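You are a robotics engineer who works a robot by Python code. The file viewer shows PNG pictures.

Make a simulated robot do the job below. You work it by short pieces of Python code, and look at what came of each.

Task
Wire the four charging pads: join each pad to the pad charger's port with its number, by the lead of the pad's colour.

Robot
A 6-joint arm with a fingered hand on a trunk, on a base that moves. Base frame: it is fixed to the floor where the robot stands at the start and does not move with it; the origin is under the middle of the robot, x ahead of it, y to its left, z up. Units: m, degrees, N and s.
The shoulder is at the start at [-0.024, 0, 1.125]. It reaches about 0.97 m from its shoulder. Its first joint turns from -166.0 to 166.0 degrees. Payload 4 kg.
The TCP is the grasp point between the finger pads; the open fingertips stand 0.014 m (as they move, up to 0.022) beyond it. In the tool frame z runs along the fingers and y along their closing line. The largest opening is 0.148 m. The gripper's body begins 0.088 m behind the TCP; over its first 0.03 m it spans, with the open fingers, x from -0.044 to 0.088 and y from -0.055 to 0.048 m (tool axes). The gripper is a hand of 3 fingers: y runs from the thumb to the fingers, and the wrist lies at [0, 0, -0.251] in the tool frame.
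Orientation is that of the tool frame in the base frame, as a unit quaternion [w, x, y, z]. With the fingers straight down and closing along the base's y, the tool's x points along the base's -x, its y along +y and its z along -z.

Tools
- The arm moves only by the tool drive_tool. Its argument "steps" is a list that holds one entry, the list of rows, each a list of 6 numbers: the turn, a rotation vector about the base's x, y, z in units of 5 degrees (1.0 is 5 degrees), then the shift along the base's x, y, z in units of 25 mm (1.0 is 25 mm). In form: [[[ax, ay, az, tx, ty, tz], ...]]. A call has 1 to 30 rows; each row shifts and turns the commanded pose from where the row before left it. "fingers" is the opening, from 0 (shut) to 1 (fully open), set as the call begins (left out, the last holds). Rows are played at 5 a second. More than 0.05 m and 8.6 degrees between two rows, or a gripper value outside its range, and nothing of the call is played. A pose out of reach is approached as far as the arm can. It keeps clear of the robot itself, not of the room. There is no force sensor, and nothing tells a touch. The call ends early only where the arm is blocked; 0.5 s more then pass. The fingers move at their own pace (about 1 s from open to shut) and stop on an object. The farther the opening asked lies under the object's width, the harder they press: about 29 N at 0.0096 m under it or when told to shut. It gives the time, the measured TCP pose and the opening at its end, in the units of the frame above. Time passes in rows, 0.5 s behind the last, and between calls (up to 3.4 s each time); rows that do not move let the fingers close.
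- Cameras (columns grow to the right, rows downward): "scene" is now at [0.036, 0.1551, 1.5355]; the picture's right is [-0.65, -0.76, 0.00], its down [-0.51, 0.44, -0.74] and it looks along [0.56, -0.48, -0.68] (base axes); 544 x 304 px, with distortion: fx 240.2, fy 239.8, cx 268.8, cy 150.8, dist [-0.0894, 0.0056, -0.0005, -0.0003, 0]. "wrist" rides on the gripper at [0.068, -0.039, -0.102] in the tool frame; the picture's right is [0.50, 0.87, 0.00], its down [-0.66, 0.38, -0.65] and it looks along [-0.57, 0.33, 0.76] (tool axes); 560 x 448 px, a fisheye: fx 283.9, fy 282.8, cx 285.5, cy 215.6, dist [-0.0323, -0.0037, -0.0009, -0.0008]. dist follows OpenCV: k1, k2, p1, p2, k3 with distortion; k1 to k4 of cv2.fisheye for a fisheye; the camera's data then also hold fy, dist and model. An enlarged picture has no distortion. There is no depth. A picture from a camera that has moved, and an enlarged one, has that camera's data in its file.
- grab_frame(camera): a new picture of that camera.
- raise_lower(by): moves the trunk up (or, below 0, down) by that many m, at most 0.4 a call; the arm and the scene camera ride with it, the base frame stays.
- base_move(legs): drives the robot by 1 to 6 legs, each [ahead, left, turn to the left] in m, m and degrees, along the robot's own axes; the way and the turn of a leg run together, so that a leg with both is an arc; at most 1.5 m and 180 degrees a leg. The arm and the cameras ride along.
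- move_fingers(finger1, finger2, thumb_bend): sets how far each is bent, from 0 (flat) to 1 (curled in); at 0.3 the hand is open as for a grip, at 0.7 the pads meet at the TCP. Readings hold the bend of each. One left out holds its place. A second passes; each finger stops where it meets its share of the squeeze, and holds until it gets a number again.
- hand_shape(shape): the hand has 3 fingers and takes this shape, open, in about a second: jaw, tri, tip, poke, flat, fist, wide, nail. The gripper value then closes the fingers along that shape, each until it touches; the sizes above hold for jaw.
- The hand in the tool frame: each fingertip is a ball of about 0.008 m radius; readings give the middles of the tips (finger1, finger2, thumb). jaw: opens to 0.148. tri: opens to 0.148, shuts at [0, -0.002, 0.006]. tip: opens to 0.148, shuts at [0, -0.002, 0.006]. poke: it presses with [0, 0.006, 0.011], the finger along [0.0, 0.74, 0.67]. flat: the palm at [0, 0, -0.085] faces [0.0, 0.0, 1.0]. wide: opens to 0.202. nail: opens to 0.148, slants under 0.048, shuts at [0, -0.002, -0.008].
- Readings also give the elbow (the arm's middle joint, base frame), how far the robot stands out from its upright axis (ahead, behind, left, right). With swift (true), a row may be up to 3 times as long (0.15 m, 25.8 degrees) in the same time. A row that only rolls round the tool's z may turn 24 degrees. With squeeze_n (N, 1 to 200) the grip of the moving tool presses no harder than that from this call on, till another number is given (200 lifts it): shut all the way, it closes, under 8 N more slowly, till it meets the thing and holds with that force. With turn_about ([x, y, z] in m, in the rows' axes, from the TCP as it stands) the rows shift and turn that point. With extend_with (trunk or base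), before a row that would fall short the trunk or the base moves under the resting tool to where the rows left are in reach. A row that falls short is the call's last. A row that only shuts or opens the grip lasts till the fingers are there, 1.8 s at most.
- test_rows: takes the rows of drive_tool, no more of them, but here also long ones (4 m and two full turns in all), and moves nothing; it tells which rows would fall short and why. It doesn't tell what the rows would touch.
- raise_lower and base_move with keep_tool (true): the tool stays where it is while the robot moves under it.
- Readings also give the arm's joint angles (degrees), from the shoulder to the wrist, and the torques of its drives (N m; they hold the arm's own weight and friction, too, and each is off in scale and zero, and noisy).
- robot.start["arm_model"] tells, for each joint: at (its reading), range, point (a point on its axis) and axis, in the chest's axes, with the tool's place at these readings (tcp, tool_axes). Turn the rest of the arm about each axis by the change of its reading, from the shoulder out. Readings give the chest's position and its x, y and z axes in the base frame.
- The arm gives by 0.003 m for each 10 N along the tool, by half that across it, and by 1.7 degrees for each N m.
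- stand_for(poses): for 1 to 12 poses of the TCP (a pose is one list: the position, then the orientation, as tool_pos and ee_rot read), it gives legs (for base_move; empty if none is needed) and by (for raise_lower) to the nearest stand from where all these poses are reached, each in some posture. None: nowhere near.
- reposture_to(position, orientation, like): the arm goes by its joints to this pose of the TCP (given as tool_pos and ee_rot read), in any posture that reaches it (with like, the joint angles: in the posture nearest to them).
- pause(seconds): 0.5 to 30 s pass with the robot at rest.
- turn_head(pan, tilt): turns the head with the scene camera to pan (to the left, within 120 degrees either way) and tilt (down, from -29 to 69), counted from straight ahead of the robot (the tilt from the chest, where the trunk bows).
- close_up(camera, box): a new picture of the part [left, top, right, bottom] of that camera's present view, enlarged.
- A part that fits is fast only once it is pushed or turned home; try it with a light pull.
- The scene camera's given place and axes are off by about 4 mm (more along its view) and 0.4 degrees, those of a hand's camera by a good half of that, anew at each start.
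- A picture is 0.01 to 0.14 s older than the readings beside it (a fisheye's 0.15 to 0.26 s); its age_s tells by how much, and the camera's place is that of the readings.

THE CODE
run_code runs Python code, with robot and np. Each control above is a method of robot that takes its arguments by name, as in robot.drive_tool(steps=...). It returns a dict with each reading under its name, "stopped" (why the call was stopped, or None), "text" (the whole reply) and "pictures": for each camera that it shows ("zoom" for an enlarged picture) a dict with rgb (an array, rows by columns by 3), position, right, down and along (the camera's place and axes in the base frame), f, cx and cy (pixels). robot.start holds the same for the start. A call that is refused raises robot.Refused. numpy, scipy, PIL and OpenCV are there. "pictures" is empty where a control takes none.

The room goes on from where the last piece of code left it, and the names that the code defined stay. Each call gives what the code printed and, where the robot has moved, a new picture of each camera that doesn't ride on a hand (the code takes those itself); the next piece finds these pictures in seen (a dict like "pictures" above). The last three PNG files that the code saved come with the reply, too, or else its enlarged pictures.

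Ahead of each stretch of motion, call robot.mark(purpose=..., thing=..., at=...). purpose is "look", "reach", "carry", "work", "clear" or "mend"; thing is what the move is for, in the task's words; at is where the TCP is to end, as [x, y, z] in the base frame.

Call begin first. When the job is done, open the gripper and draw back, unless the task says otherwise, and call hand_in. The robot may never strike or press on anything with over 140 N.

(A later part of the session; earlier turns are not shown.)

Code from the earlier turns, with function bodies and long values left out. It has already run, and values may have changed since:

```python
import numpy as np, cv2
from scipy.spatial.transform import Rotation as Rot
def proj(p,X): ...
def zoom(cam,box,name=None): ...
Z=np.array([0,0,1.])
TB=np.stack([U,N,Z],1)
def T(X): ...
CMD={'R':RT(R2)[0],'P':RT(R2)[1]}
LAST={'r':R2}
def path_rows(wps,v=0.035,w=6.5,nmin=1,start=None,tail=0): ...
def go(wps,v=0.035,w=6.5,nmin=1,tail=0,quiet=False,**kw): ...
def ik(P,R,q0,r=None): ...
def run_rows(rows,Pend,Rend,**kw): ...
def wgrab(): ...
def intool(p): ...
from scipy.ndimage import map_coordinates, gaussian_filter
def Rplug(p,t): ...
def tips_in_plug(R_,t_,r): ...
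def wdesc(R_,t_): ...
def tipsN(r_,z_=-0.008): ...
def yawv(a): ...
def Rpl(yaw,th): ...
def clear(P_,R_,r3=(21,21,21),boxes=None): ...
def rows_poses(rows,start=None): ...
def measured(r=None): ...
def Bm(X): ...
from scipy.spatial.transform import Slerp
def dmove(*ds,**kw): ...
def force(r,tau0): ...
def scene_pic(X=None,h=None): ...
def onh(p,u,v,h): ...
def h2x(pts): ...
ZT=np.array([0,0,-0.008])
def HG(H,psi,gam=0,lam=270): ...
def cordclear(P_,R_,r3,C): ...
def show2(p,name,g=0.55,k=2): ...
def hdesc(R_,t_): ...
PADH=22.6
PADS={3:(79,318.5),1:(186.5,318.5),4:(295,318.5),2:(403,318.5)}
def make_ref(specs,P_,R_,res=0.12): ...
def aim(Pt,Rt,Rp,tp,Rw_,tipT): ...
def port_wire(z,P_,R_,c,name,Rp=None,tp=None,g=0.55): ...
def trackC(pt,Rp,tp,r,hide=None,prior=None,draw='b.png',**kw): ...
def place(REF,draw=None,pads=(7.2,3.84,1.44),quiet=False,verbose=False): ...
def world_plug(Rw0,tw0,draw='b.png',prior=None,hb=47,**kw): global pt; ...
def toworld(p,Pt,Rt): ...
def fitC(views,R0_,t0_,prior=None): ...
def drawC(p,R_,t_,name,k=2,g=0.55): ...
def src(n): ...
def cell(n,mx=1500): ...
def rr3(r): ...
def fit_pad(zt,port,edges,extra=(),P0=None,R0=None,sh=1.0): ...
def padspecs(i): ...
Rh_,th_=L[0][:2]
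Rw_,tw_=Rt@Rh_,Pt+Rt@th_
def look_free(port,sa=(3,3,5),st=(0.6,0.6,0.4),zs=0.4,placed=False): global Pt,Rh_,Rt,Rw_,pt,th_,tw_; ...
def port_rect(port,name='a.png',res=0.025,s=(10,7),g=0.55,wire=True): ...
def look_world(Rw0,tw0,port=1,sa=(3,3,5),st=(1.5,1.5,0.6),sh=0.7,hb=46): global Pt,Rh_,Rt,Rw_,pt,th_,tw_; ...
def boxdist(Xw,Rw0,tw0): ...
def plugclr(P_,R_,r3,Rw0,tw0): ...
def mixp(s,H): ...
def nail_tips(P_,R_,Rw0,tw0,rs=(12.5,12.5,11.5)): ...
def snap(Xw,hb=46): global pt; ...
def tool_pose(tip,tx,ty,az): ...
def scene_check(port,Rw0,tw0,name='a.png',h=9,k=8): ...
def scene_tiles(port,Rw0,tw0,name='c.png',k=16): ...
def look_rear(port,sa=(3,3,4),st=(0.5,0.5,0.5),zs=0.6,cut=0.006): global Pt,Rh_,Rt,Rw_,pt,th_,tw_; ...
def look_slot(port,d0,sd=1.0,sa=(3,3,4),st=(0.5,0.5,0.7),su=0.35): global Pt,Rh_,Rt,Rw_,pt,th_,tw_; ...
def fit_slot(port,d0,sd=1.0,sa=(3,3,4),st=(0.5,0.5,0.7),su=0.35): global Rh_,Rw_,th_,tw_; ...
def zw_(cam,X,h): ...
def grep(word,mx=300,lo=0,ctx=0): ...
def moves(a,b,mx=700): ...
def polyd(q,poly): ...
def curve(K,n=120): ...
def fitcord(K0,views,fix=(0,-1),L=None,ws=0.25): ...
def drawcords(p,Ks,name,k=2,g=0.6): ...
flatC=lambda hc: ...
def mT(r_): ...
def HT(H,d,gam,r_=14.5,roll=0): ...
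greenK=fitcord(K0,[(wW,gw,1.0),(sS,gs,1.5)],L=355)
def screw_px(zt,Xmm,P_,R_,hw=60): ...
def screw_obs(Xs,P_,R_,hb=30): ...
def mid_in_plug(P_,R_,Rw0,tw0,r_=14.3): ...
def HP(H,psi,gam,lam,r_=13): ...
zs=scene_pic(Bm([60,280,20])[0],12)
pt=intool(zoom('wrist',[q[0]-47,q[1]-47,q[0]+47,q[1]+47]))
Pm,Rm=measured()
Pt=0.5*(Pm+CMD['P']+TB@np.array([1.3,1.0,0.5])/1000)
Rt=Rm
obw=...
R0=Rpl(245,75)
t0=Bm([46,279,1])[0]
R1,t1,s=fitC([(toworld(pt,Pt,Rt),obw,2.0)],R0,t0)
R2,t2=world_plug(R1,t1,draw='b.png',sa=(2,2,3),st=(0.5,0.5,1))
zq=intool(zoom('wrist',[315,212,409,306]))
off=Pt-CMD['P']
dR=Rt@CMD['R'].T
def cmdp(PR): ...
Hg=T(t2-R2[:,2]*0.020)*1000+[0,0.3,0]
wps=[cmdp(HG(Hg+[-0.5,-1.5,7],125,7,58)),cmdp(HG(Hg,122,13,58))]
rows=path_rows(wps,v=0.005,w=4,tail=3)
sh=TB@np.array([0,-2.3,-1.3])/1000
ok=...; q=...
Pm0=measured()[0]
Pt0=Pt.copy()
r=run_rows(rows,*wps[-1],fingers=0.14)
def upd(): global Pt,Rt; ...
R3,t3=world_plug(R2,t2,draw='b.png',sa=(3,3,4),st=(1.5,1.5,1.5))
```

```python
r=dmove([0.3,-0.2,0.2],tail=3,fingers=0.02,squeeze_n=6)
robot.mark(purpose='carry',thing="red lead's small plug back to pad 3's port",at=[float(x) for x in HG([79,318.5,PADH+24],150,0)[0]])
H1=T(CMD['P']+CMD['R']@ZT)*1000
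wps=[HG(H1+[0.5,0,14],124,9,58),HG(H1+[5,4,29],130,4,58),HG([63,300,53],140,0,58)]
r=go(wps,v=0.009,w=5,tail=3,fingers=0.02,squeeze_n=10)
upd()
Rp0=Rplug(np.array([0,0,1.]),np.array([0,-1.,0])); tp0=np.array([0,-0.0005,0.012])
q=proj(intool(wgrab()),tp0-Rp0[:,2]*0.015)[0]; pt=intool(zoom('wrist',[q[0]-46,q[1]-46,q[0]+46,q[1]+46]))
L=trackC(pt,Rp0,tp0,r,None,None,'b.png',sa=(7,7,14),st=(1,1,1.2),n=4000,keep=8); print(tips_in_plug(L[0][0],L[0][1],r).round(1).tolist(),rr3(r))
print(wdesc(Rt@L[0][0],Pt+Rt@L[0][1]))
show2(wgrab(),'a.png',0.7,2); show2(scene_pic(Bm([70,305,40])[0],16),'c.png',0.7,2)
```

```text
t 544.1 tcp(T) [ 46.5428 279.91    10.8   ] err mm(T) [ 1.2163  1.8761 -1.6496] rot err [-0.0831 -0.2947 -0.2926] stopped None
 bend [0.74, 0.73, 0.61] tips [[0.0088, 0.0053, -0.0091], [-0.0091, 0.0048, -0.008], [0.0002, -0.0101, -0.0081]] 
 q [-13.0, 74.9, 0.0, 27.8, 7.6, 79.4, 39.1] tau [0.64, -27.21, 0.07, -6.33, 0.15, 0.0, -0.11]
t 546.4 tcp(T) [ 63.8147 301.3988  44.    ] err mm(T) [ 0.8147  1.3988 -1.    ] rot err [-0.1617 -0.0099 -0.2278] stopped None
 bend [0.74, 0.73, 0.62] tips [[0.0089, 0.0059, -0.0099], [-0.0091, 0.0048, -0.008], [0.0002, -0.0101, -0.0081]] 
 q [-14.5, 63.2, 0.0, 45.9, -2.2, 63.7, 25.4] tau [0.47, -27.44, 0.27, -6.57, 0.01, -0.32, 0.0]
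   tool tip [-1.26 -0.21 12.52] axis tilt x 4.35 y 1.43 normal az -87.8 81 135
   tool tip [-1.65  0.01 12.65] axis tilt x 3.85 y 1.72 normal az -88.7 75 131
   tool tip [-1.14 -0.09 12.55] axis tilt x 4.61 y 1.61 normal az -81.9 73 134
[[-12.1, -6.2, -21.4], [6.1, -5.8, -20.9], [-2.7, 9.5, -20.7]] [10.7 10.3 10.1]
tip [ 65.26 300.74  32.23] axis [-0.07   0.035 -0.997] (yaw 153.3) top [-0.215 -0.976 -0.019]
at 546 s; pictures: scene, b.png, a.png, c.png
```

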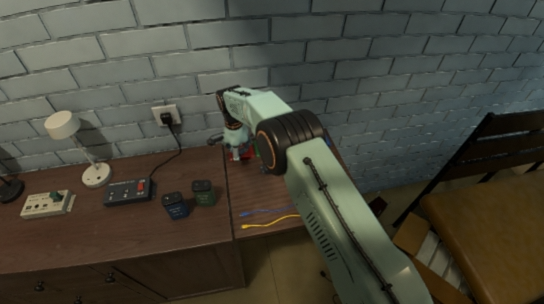

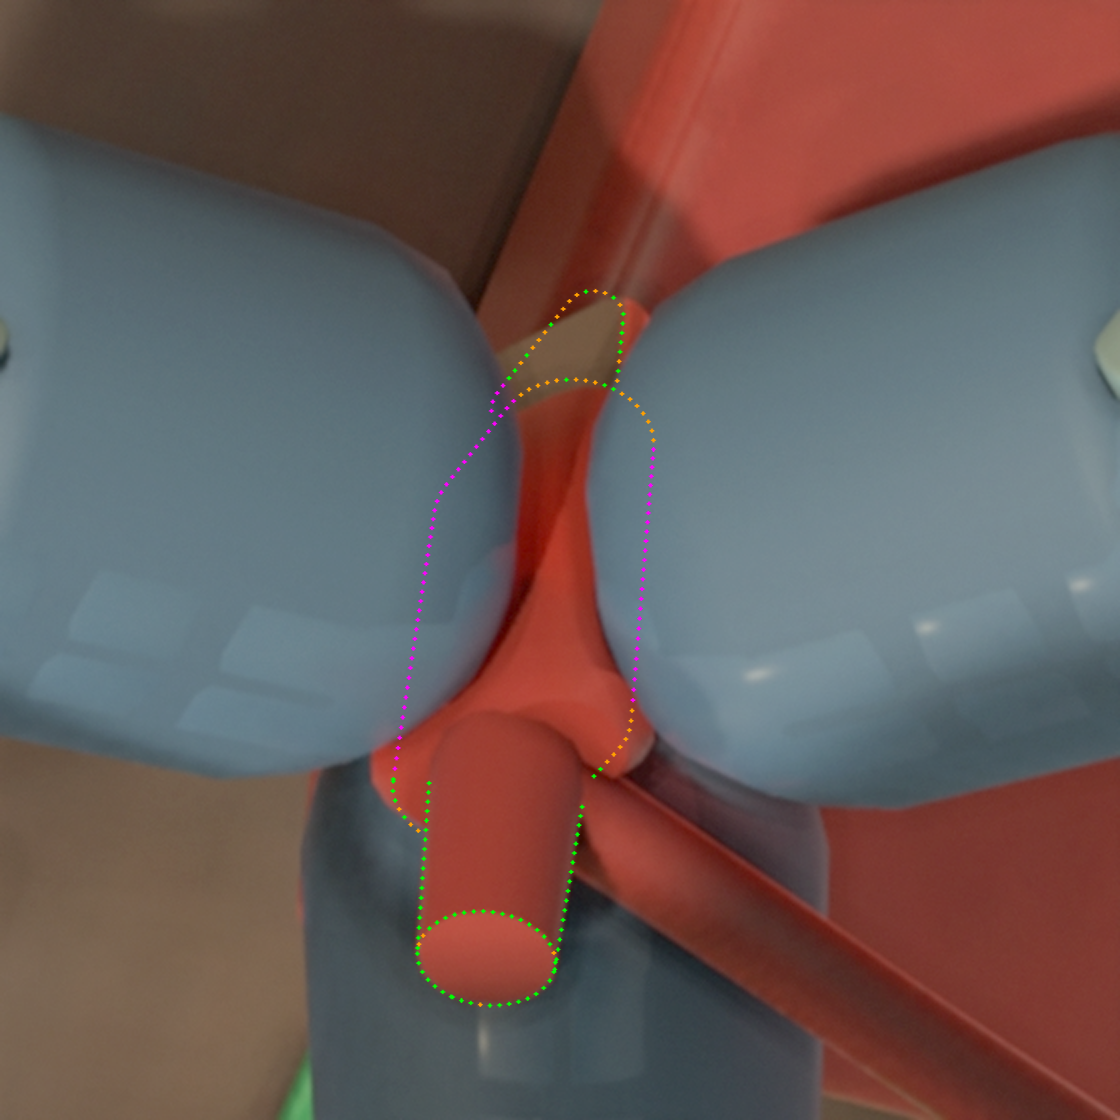

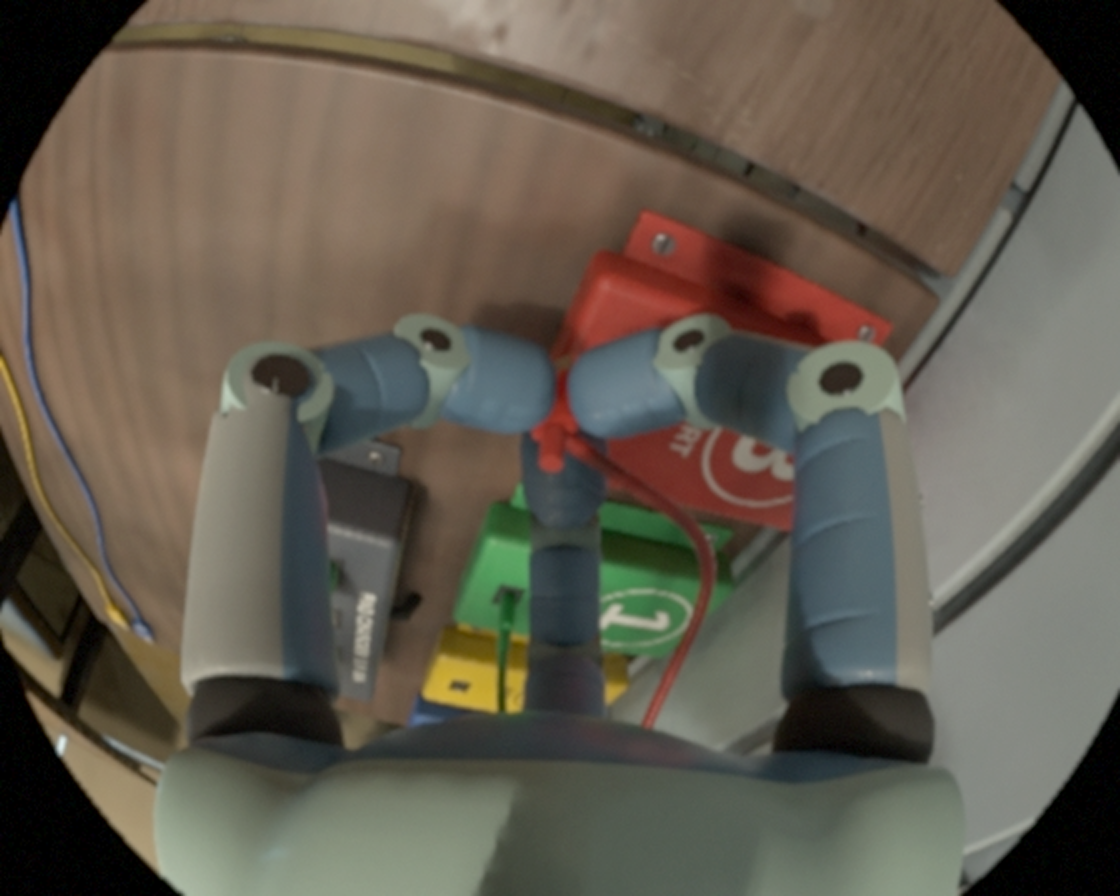

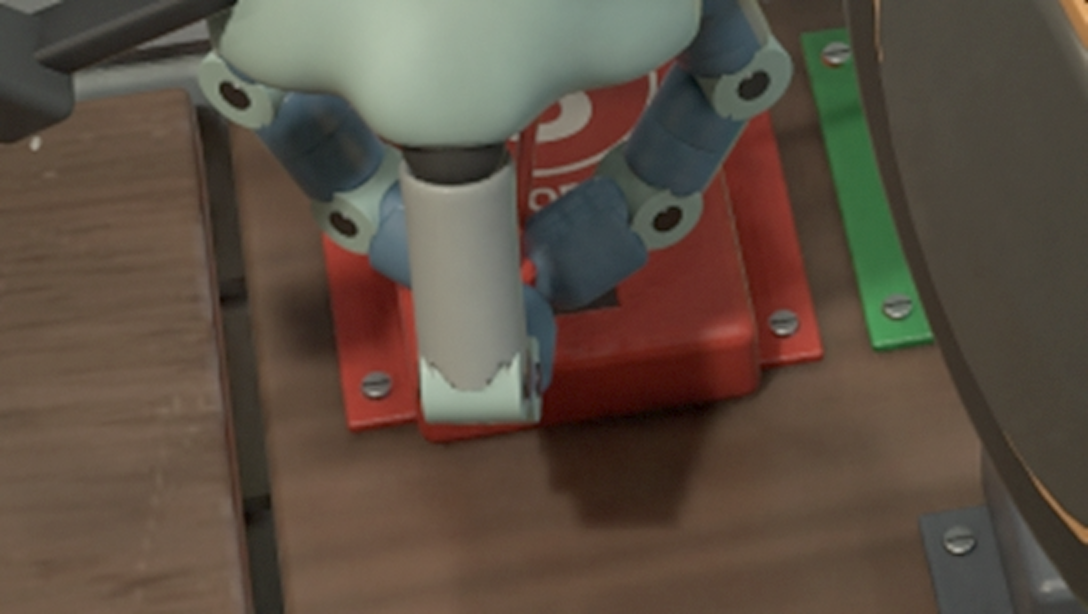

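```python
obw={'body':[(372,760),(383,796),(415,825),(654,738),(640,765),(615,777),(525,409),(565,397),(605,388)],'shell':[(500,357),(560,325),(612,298)],'rel':[(430,790),(424,880),(583,800),(570,880)],'end':[(418,952),(482,911),(556,955),(487,1005),(440,990),(540,990)]}
for az in (25,40):
    R0=Rot.from_rotvec([0,0,np.radians(az)]).as_matrix()@L[0][0]
    R1,t1,s=fitC([(pt,obw,2.0)],R0,L[0][1]); print(hdesc(R1,t1),s.sd.round(1),round(s.cost,1))
L2=trackC(pt,R1,t1,r,None,None,'b.png',sa=(2,2,5),st=(0.5,0.5,0.6),n=3000,keep=6); print(tips_in_plug(L2[0][0],L2[0][1],r).round(1).tolist())
print(wdesc(Rt@L2[0][0],Pt+Rt@L2[0][1])); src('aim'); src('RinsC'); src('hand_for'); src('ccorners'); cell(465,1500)
```

```text
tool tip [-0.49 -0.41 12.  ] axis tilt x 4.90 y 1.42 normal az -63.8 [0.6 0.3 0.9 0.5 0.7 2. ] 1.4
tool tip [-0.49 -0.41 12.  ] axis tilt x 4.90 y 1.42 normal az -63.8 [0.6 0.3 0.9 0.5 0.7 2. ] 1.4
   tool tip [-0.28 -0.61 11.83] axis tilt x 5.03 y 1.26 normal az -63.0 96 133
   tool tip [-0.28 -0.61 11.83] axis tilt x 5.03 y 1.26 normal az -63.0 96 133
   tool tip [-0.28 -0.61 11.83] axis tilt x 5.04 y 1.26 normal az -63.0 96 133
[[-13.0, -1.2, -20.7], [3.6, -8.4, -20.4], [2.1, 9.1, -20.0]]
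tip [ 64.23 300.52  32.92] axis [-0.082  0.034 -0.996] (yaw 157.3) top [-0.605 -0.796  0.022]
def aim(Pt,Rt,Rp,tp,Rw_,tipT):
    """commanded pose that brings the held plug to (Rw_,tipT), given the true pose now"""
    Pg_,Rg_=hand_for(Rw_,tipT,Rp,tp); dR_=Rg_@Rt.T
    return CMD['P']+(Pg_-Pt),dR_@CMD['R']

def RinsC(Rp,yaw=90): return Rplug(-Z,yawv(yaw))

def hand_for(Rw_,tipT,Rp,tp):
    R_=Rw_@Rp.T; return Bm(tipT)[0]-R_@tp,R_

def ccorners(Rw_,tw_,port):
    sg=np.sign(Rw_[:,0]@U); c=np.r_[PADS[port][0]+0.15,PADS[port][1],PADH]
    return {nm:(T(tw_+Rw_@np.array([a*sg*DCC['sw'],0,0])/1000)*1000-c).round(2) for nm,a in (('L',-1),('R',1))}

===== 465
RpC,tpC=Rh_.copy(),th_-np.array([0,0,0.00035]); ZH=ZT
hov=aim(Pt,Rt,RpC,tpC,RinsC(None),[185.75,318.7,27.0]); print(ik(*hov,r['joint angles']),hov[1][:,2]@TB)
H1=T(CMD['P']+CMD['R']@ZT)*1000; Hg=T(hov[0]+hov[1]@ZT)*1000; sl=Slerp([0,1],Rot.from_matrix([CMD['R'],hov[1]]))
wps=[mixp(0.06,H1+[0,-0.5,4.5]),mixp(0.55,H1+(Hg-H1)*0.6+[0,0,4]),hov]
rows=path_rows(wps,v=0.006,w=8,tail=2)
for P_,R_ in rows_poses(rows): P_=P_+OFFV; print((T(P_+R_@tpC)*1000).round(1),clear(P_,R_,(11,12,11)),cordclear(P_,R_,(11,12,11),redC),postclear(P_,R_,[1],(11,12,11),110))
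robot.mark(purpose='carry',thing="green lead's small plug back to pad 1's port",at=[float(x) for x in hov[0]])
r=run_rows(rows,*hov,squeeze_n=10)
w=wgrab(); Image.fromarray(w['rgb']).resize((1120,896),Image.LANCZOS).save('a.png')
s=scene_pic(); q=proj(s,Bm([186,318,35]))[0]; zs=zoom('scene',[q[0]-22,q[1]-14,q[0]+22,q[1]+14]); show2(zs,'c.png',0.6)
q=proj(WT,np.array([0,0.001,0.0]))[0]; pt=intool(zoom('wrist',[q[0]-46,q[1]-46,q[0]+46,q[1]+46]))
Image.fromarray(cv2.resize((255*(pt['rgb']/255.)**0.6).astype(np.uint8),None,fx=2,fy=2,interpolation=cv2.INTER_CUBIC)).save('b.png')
at 546 s; pictures: b.png
```

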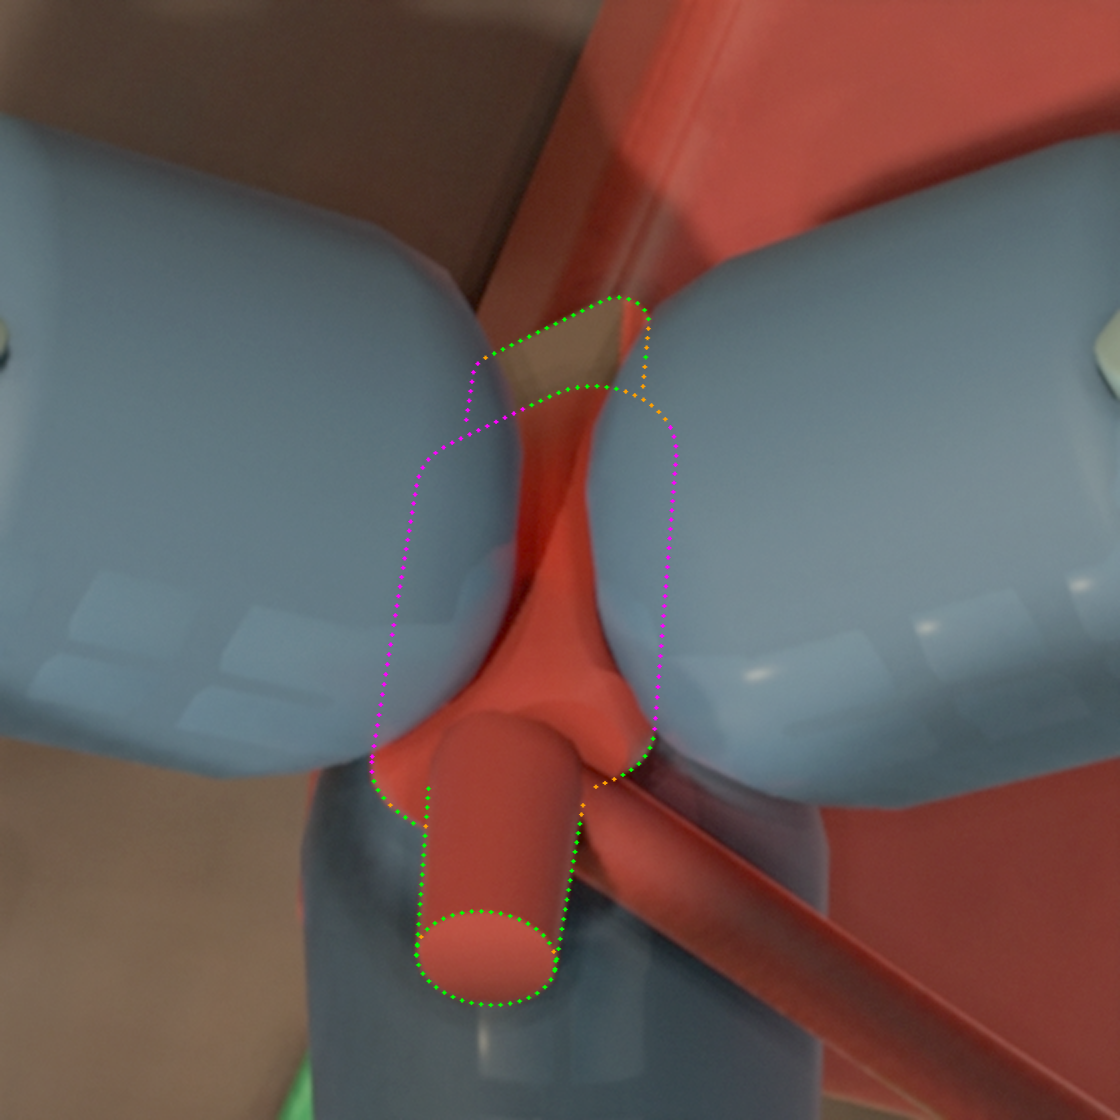

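```python
RpC,tpC=L2[0][0],L2[0][1]
sgn=np.sign(RpC[0,1]); Rins3=Rplug(-Z,yawv(270 if sgn>0 else 90)); print(RpC[:,1])
hov=aim(Pt,Rt,RpC,tpC,Rins3,[79.2,320.4,PADH+4.5]); print(ik(*hov,r['joint angles']),hov[1][:,2]@TB)
H1=T(CMD['P']+CMD['R']@ZT)*1000; Hg=T(hov[0]+hov[1]@ZT)*1000; sl=Slerp([0,1],Rot.from_matrix([CMD['R'],hov[1]]))
wps=[mixp(0.7,H1+(Hg-H1)*0.75+[0,0,1.5]),hov]
rows=path_rows(wps,v=0.007,w=8,tail=3); print(len(rows),Hg.round(1),clear(*hov,(11,11,11)),cordclear(*hov,(11,11,11),greenK))
r=run_rows(rows,*hov); upd(); TAU0=r['joint torques']
show2(wgrab(),'a.png',0.7,2)
q=proj(intool(wgrab()),tpC-RpC[:,2]*0.004)[0]; pt=intool(zoom('wrist',[q[0]-46,q[1]-46,q[0]+46,q[1]+46])); show2(pt,'b.png',0.6,2)
```

```text
[ 0.4538 -0.8909 -0.0203]
(array([-14.9,  67.6,   0. ,  37.7,  -7.6,  67.6,  -9.7]), 0.0) [ 0.0862  0.0225 -0.996 ]
10 [ 75.9 319.2  47.1] {'pad3': (14.9, 0), 'table': 37.5} (76.6, 50)
t 548.5 tcp(T) [ 78.7892 320.8258  38.2   ] err mm(T) [ 2.2165  1.4516 -0.8908] rot err [-0.0996 -0.5218 -0.2995] stopped None
 bend [0.74, 0.73, 0.62] tips [[0.0089, 0.0059, -0.0099], [-0.0091, 0.0048, -0.008], [0.0002, -0.0101, -0.0081]] 
 q [-14.9, 68.4, 0.0, 36.1, -7.9, 68.6, -9.5] tau [0.6, -27.35, 0.14, -6.88, -0.08, -0.23, -0.07]
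at 549 s; pictures: scene, a.png, b.png
```

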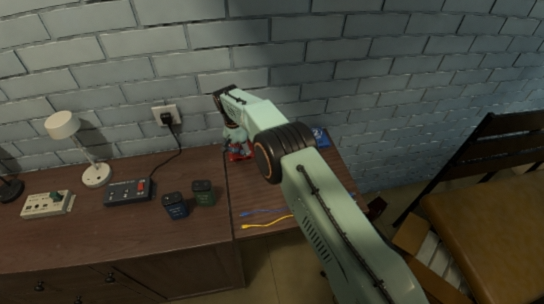

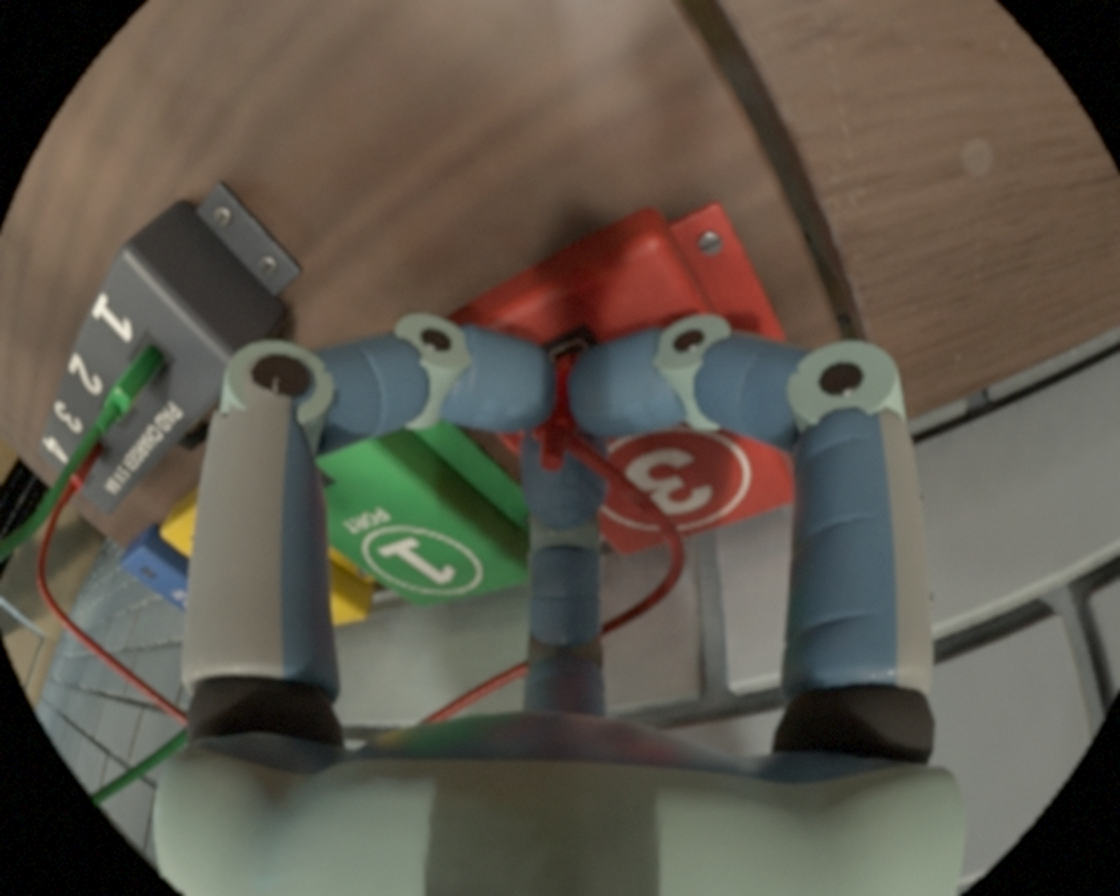

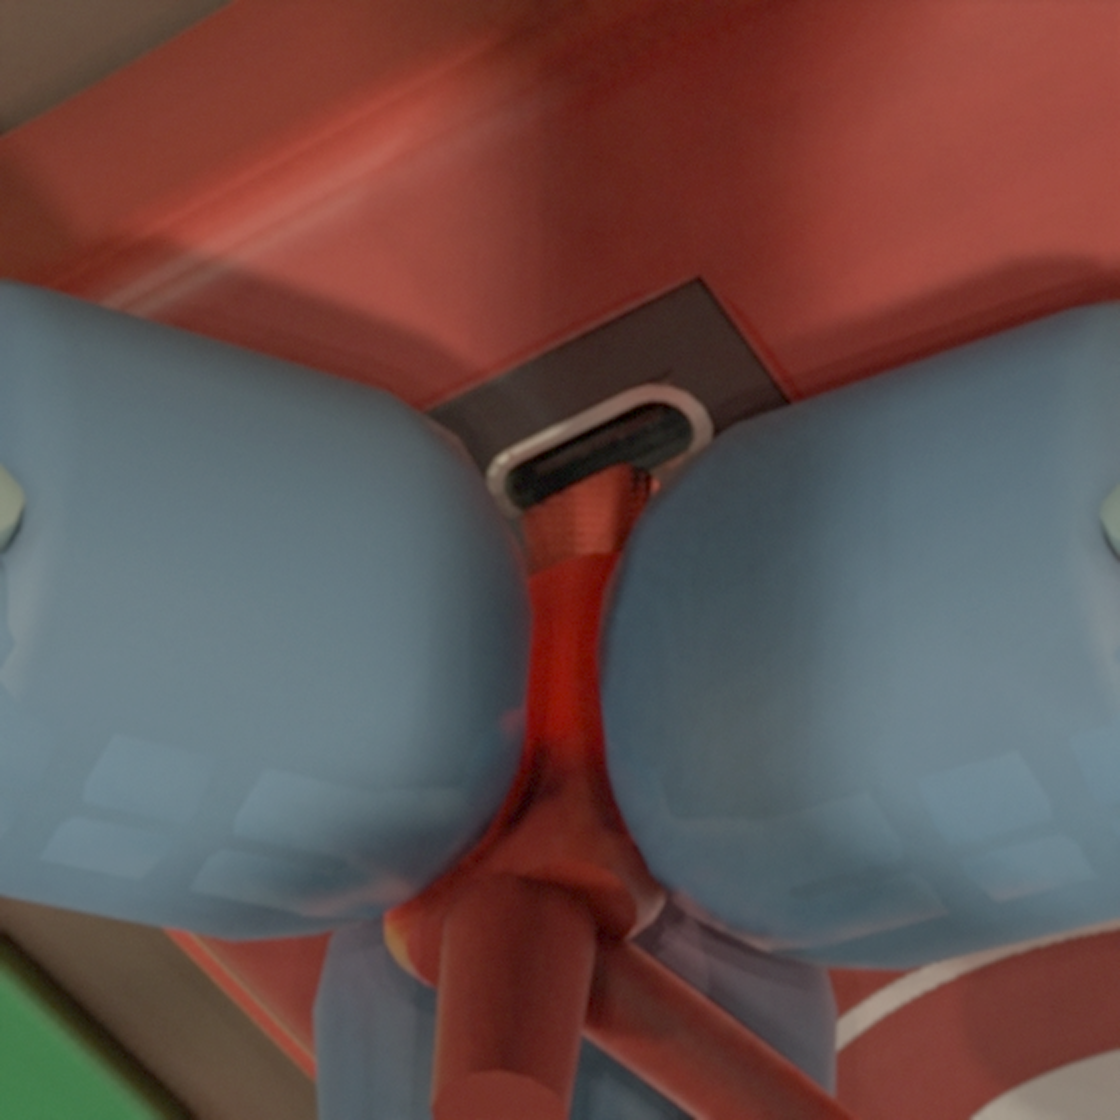

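```python
def edge_pts(p,a,b,n=14,hw=5,sg=0.8,ch=None):
    """sub-pixel points of the strongest straight edge near a-b (2x picks)"""
    a,b=h2x([a,b]); d=(b-a)/np.linalg.norm(b-a); nv=np.array([-d[1],d[0]]); im=gaussian_filter((p['rgb']/255.)**0.6,(sg,sg,0)); s=np.arange(-hw,hw+.01,0.1); out=[]
    for t in np.linspace(0,1,n):
        c=a+(b-a)*t; Q=c+s[:,None]*nv; V=np.stack([map_coordinates(im[...,k],[Q[:,1],Q[:,0]],order=3,mode='nearest') for k in range(3)],1)
        g=np.linalg.norm(np.gradient(V,axis=0),axis=1) if ch is None else np.abs(np.gradient(V[:,ch])); out.append(Q[g.argmax()])
    return np.array(out)
ed={'N':edge_pts(pt,(445,401),(685,284),ch=0),'L':edge_pts(pt,(706,290),(782,390),n=8,ch=0)}
ex=screw_obs([(79-41.8,317.45,3.7)],Pt,Rt)
Pt,Rt=fit_pad(pt,3,ed,ex,Pt,Rt,sh=1.0)
for k_,pts in ed.items(): print(k_,[(T(onh(toworld(pt,Pt,Rt),q[0],q[1],PADH))*1000-[79,318.5,PADH])[:2].round(2).tolist() for q in pts[::2]])
pt_keep=pt; look_free(3,placed=True); pt=pt_keep; port_rect(3)
```

```text
(37.2, 317.45, 3.7) [258.2 344.5] 2419 [0.44 3.42 0.  ]
true-cmd [ 1.27 -1.4  -0.49] true-read [-0.95 -2.85  0.41] rot [-0.05 -0.04  0.29] sd [0.28 0.37 0.67] extra [-0.2  1.6]
N [[3.93, -5.59], [2.07, -5.59], [0.24, -5.59], [-1.58, -5.61], [-3.37, -5.6], [-5.15, -5.61], [-6.91, -5.63]]
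L [[-8.5, -4.92], [-8.49, -3.31], [-8.5, -1.67], [-8.5, -0.02]]
   tool tip [-0.44 -0.67 11.91] axis tilt x 4.73 y 1.07 normal az -62.8 57 84
   tool tip [-0.43 -0.68 11.9 ] axis tilt x 4.72 y 1.05 normal az -62.6 57 84
   tool tip [-0.44 -0.67 11.92] axis tilt x 4.75 y 1.05 normal az -62.6 57 85
true-cmd [ 1.27 -1.4  -0.49] tip [ 79.67 317.82  26.81] axis [ 0.014 -0.001 -1.   ] (yaw -5.8) top [ 0.    -1.     0.001] force [0. 0. 0.] [10.7 10.3 10.1]
[[-13.1, -1.1, -20.8], [3.5, -8.4, -20.5], [2.1, 9.1, -20.1]] {'L': array([-3.53, -0.68,  4.15]), 'R': array([ 4.58, -0.68,  4.27])}
at 549 s; pictures: b.png, c.png, a.png
```

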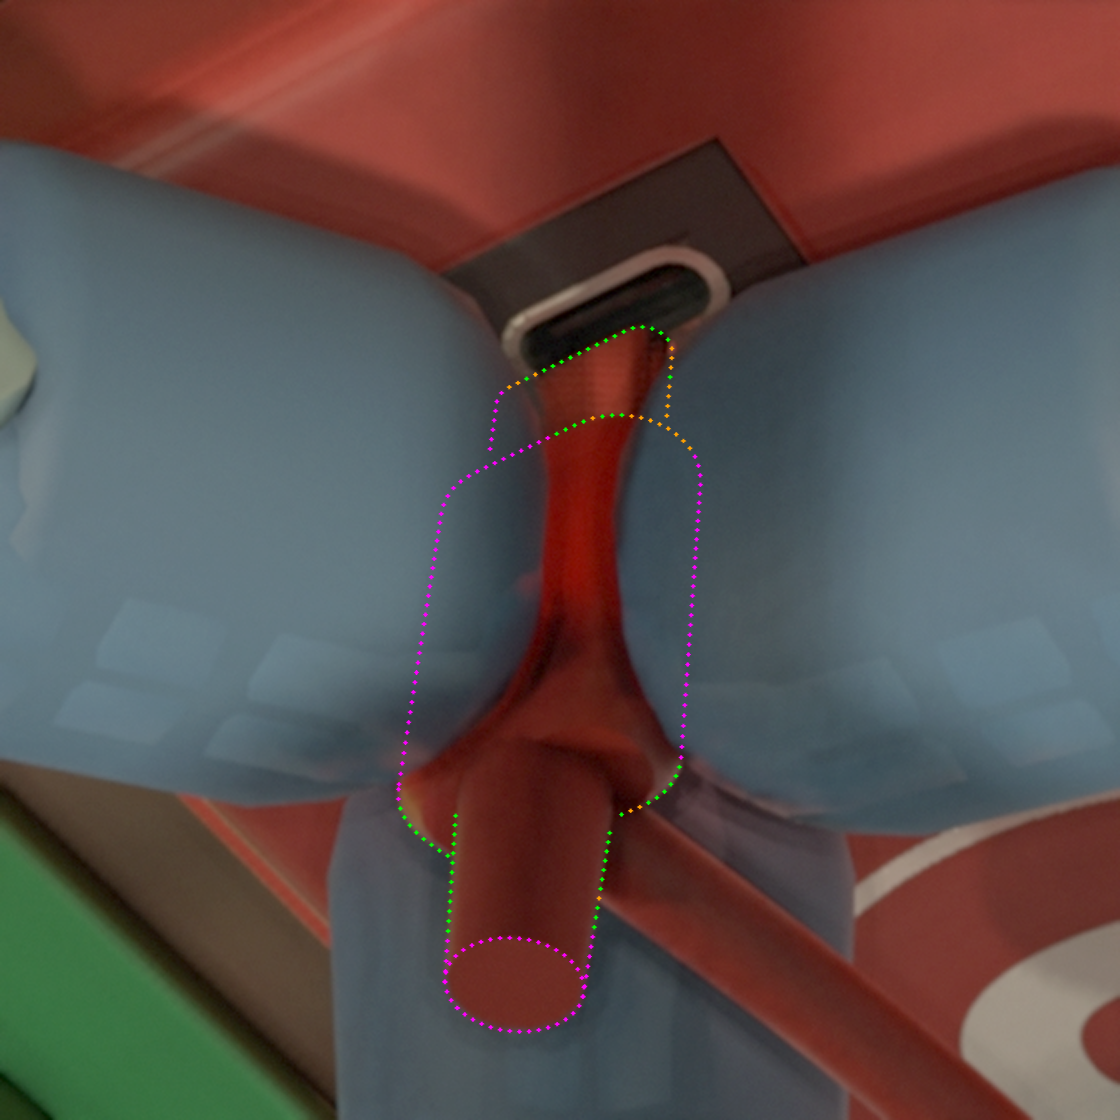

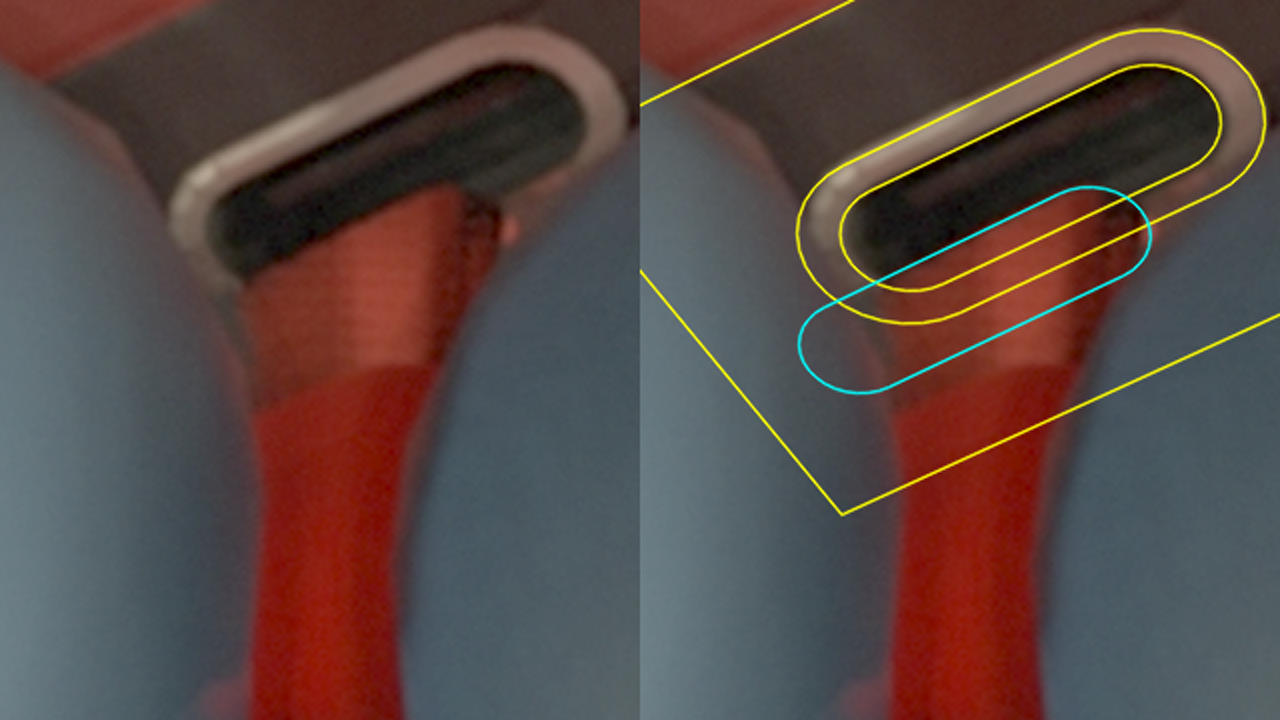

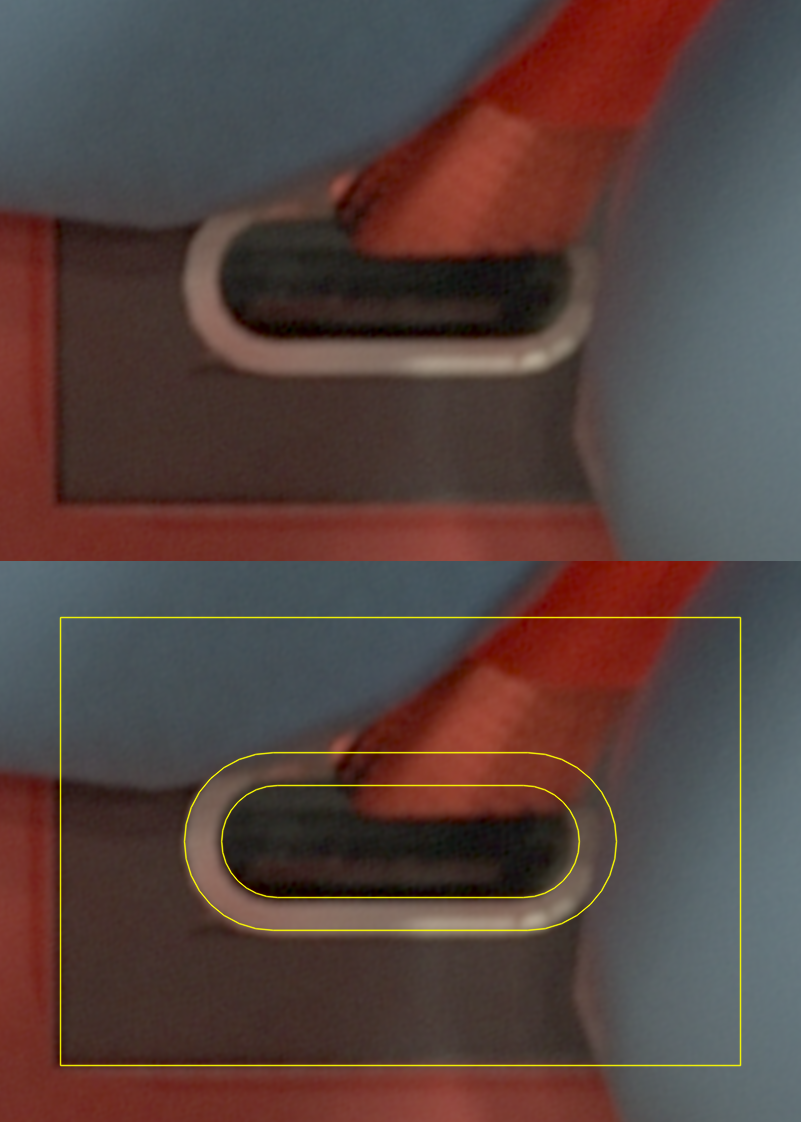

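```python
REF=make_ref(padspecs(3),Pt,Rt); print([p['nm'] for p in REF['p']]); REF3=REF
RpC,tpC=Rh_,th_
robot.mark(purpose='work',thing="red lead's small plug into pad 3",at=[float(x) for x in CMD['P']-Z*0.0118])
r=dmove([-0.6,0.7,-1.2],[-0.1,0.1,-1.2],[0,0,-0.7],tail=3)
look_free(3); port_rect(3)
```

```text
['port', 'screw', 'flange', 'P', 'screwB']
t 549.8 tcp(T) [ 77.0276 322.4832  35.4   ] err mm(T) [ 1.1549  2.309  -0.5908] rot err [-0.0996 -0.5218 -0.2995] stopped None
 bend [0.74, 0.73, 0.62] tips [[0.0089, 0.0059, -0.0099], [-0.0091, 0.0048, -0.008], [0.0002, -0.0101, -0.0081]] 
 q [-15.0, 69.2, 0.0, 34.9, -7.9, 69.0, -9.5] tau [0.33, -27.52, 0.4, -6.5, -0.1, -0.19, -0.12]
code225:31: RuntimeWarning: invalid value encountered in divide
  frac=eT/(Tm**2).sum(); nc=cc/np.sqrt(np.maximum(eI*eT,1e-9))*(frac>0.12)
   tool tip [ 1.48 -1.93 11.64] axis tilt x 9.99 y -2.12 normal az -64.1 58 88
   tool tip [ 1.46 -1.93 11.66] axis tilt x 9.97 y -2.13 normal az -64.2 58 88
   tool tip [ 1.47 -1.93 11.65] axis tilt x 9.99 y -2.13 normal az -64.0 57 88
true-cmd [ 1.2  -0.83 -0.08] tip [ 77.77 317.19  24.23] axis [-0.042 -0.092 -0.995] (yaw -114.5) top [ 0.015 -0.996  0.092] force [-0.3  0.   0.3] [10.7 10.3 10.1]
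[[-13.0, -1.4, -20.2], [3.6, -8.4, -21.4], [2.0, 8.9, -19.3]] {'L': array([-5.44, -1.35,  1.81]), 'R': array([ 2.67, -1.26,  1.46])}
at 550 s; pictures: scene, b.png, c.png, a.png
```

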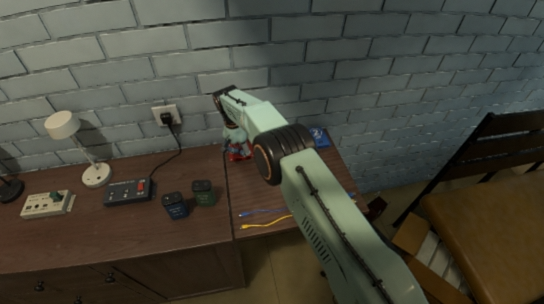

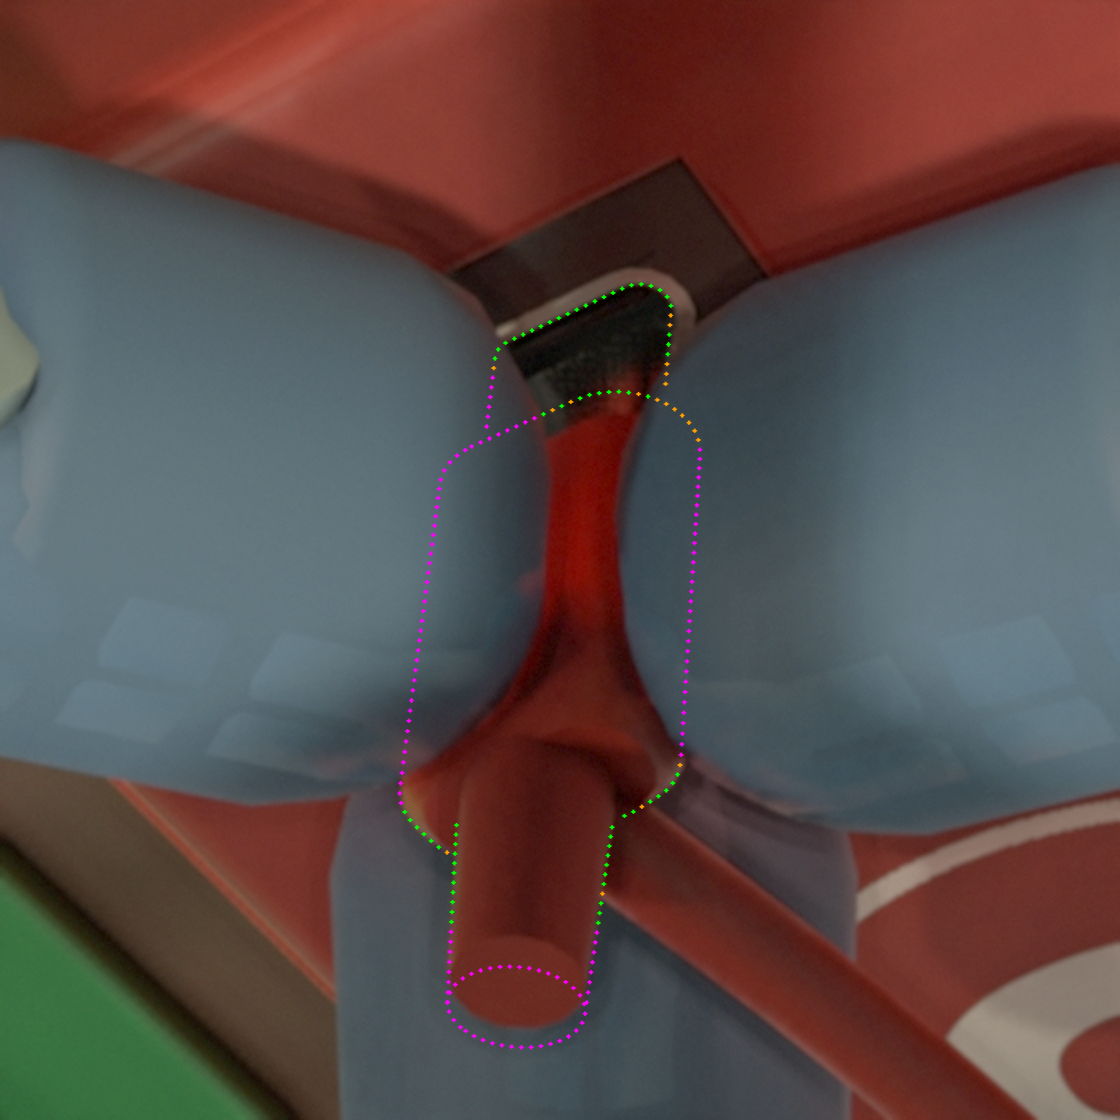

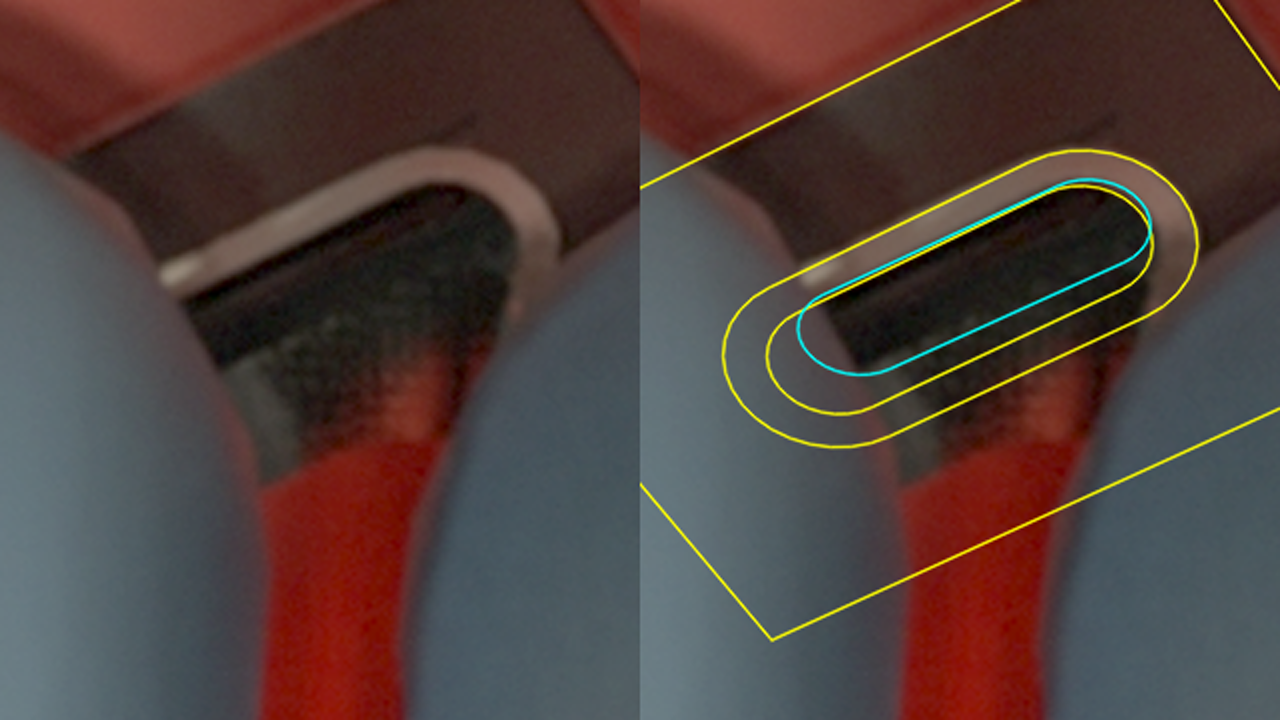

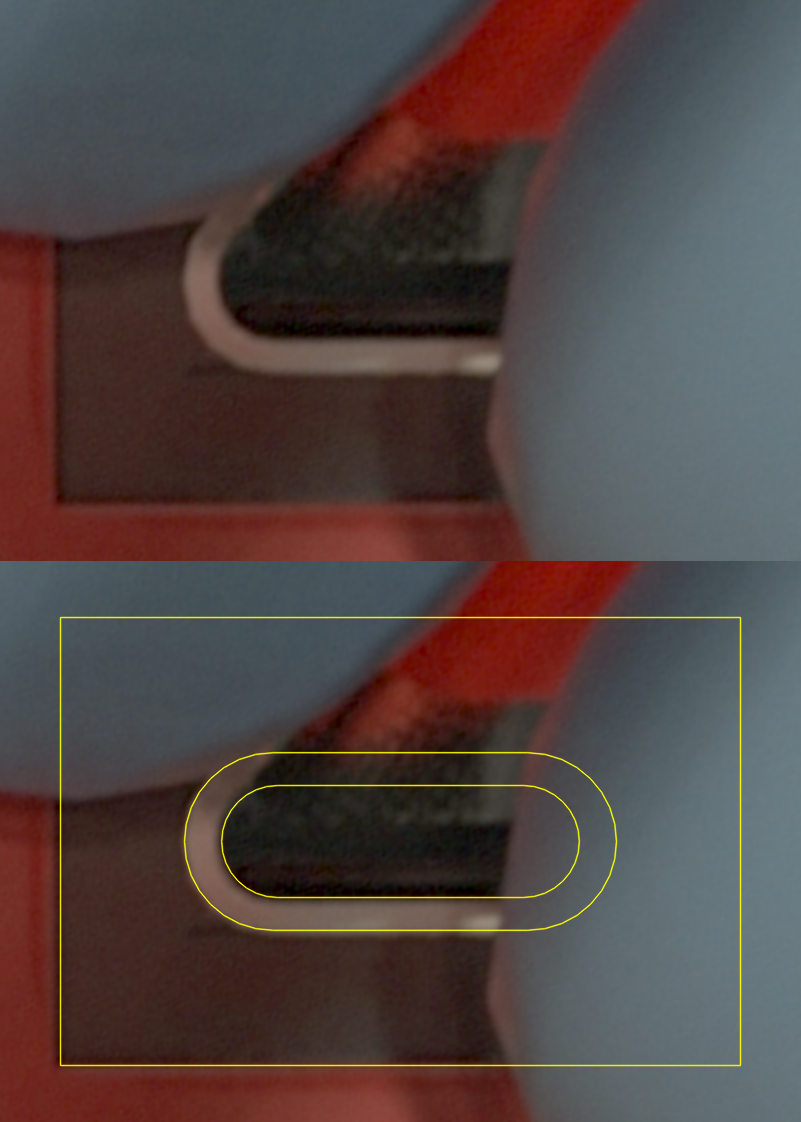

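```python
def look_rigid(port,check=True):
    """port against the plug, the plug taken as it last sat in the grip"""
    global Pt,Rt,pt,Rw_,tw_
    r=LAST['r']; Pt,Rt=place(REF,quiet=True)
    q=proj(intool(wgrab()),tpC-RpC[:,2]*0.012)[0]; pt=intool(zoom('wrist',[q[0]-46,q[1]-46,q[0]+46,q[1]+46]))
    Rw_,tw_=Rt@RpC,Pt+Rt@tpC
    print('true-cmd',((Pt-CMD['P'])@TB*1000).round(2),'tip-port',(T(tw_)*1000-np.r_[PADS[port],PADH]).round(2),wdesc(Rw_,tw_)[30:],'force',(force(r,TAU0)@TB).round(1),rr3(r))
    drawC(pt,RpC,tpC,'b.png'); port_rect(port)
r=dmove([0.1,-0.6,-0.4],[0,-0.1,-0.7],tail=3)
look_rigid(3)
```

```text
t 550.9 tcp(T) [ 77.4235 321.8723  34.8   ] err mm(T) [ 1.4508  2.3981 -0.0908] rot err [-0.0996 -0.5218 -0.2995] stopped None
 bend [0.74, 0.73, 0.62] tips [[0.0089, 0.0059, -0.0099], [-0.0091, 0.0048, -0.008], [0.0002, -0.0101, -0.0081]] 
 q [-15.0, 69.2, 0.0, 35.2, -7.9, 68.7, -9.4] tau [0.67, -27.18, 0.19, -6.56, -0.12, -0.09, -0.11]
true-cmd [ 1.04 -0.7  -0.27] tip-port [-0.14  0.11  0.23] s [ 0.015 -0.002 -1.   ] (yaw -6.4) top [ 0.001 -1.     0.002] force [-0.4 -0.4  0.2] [10.7 10.3 10.1]
at 551 s; pictures: scene, b.png, a.png
```

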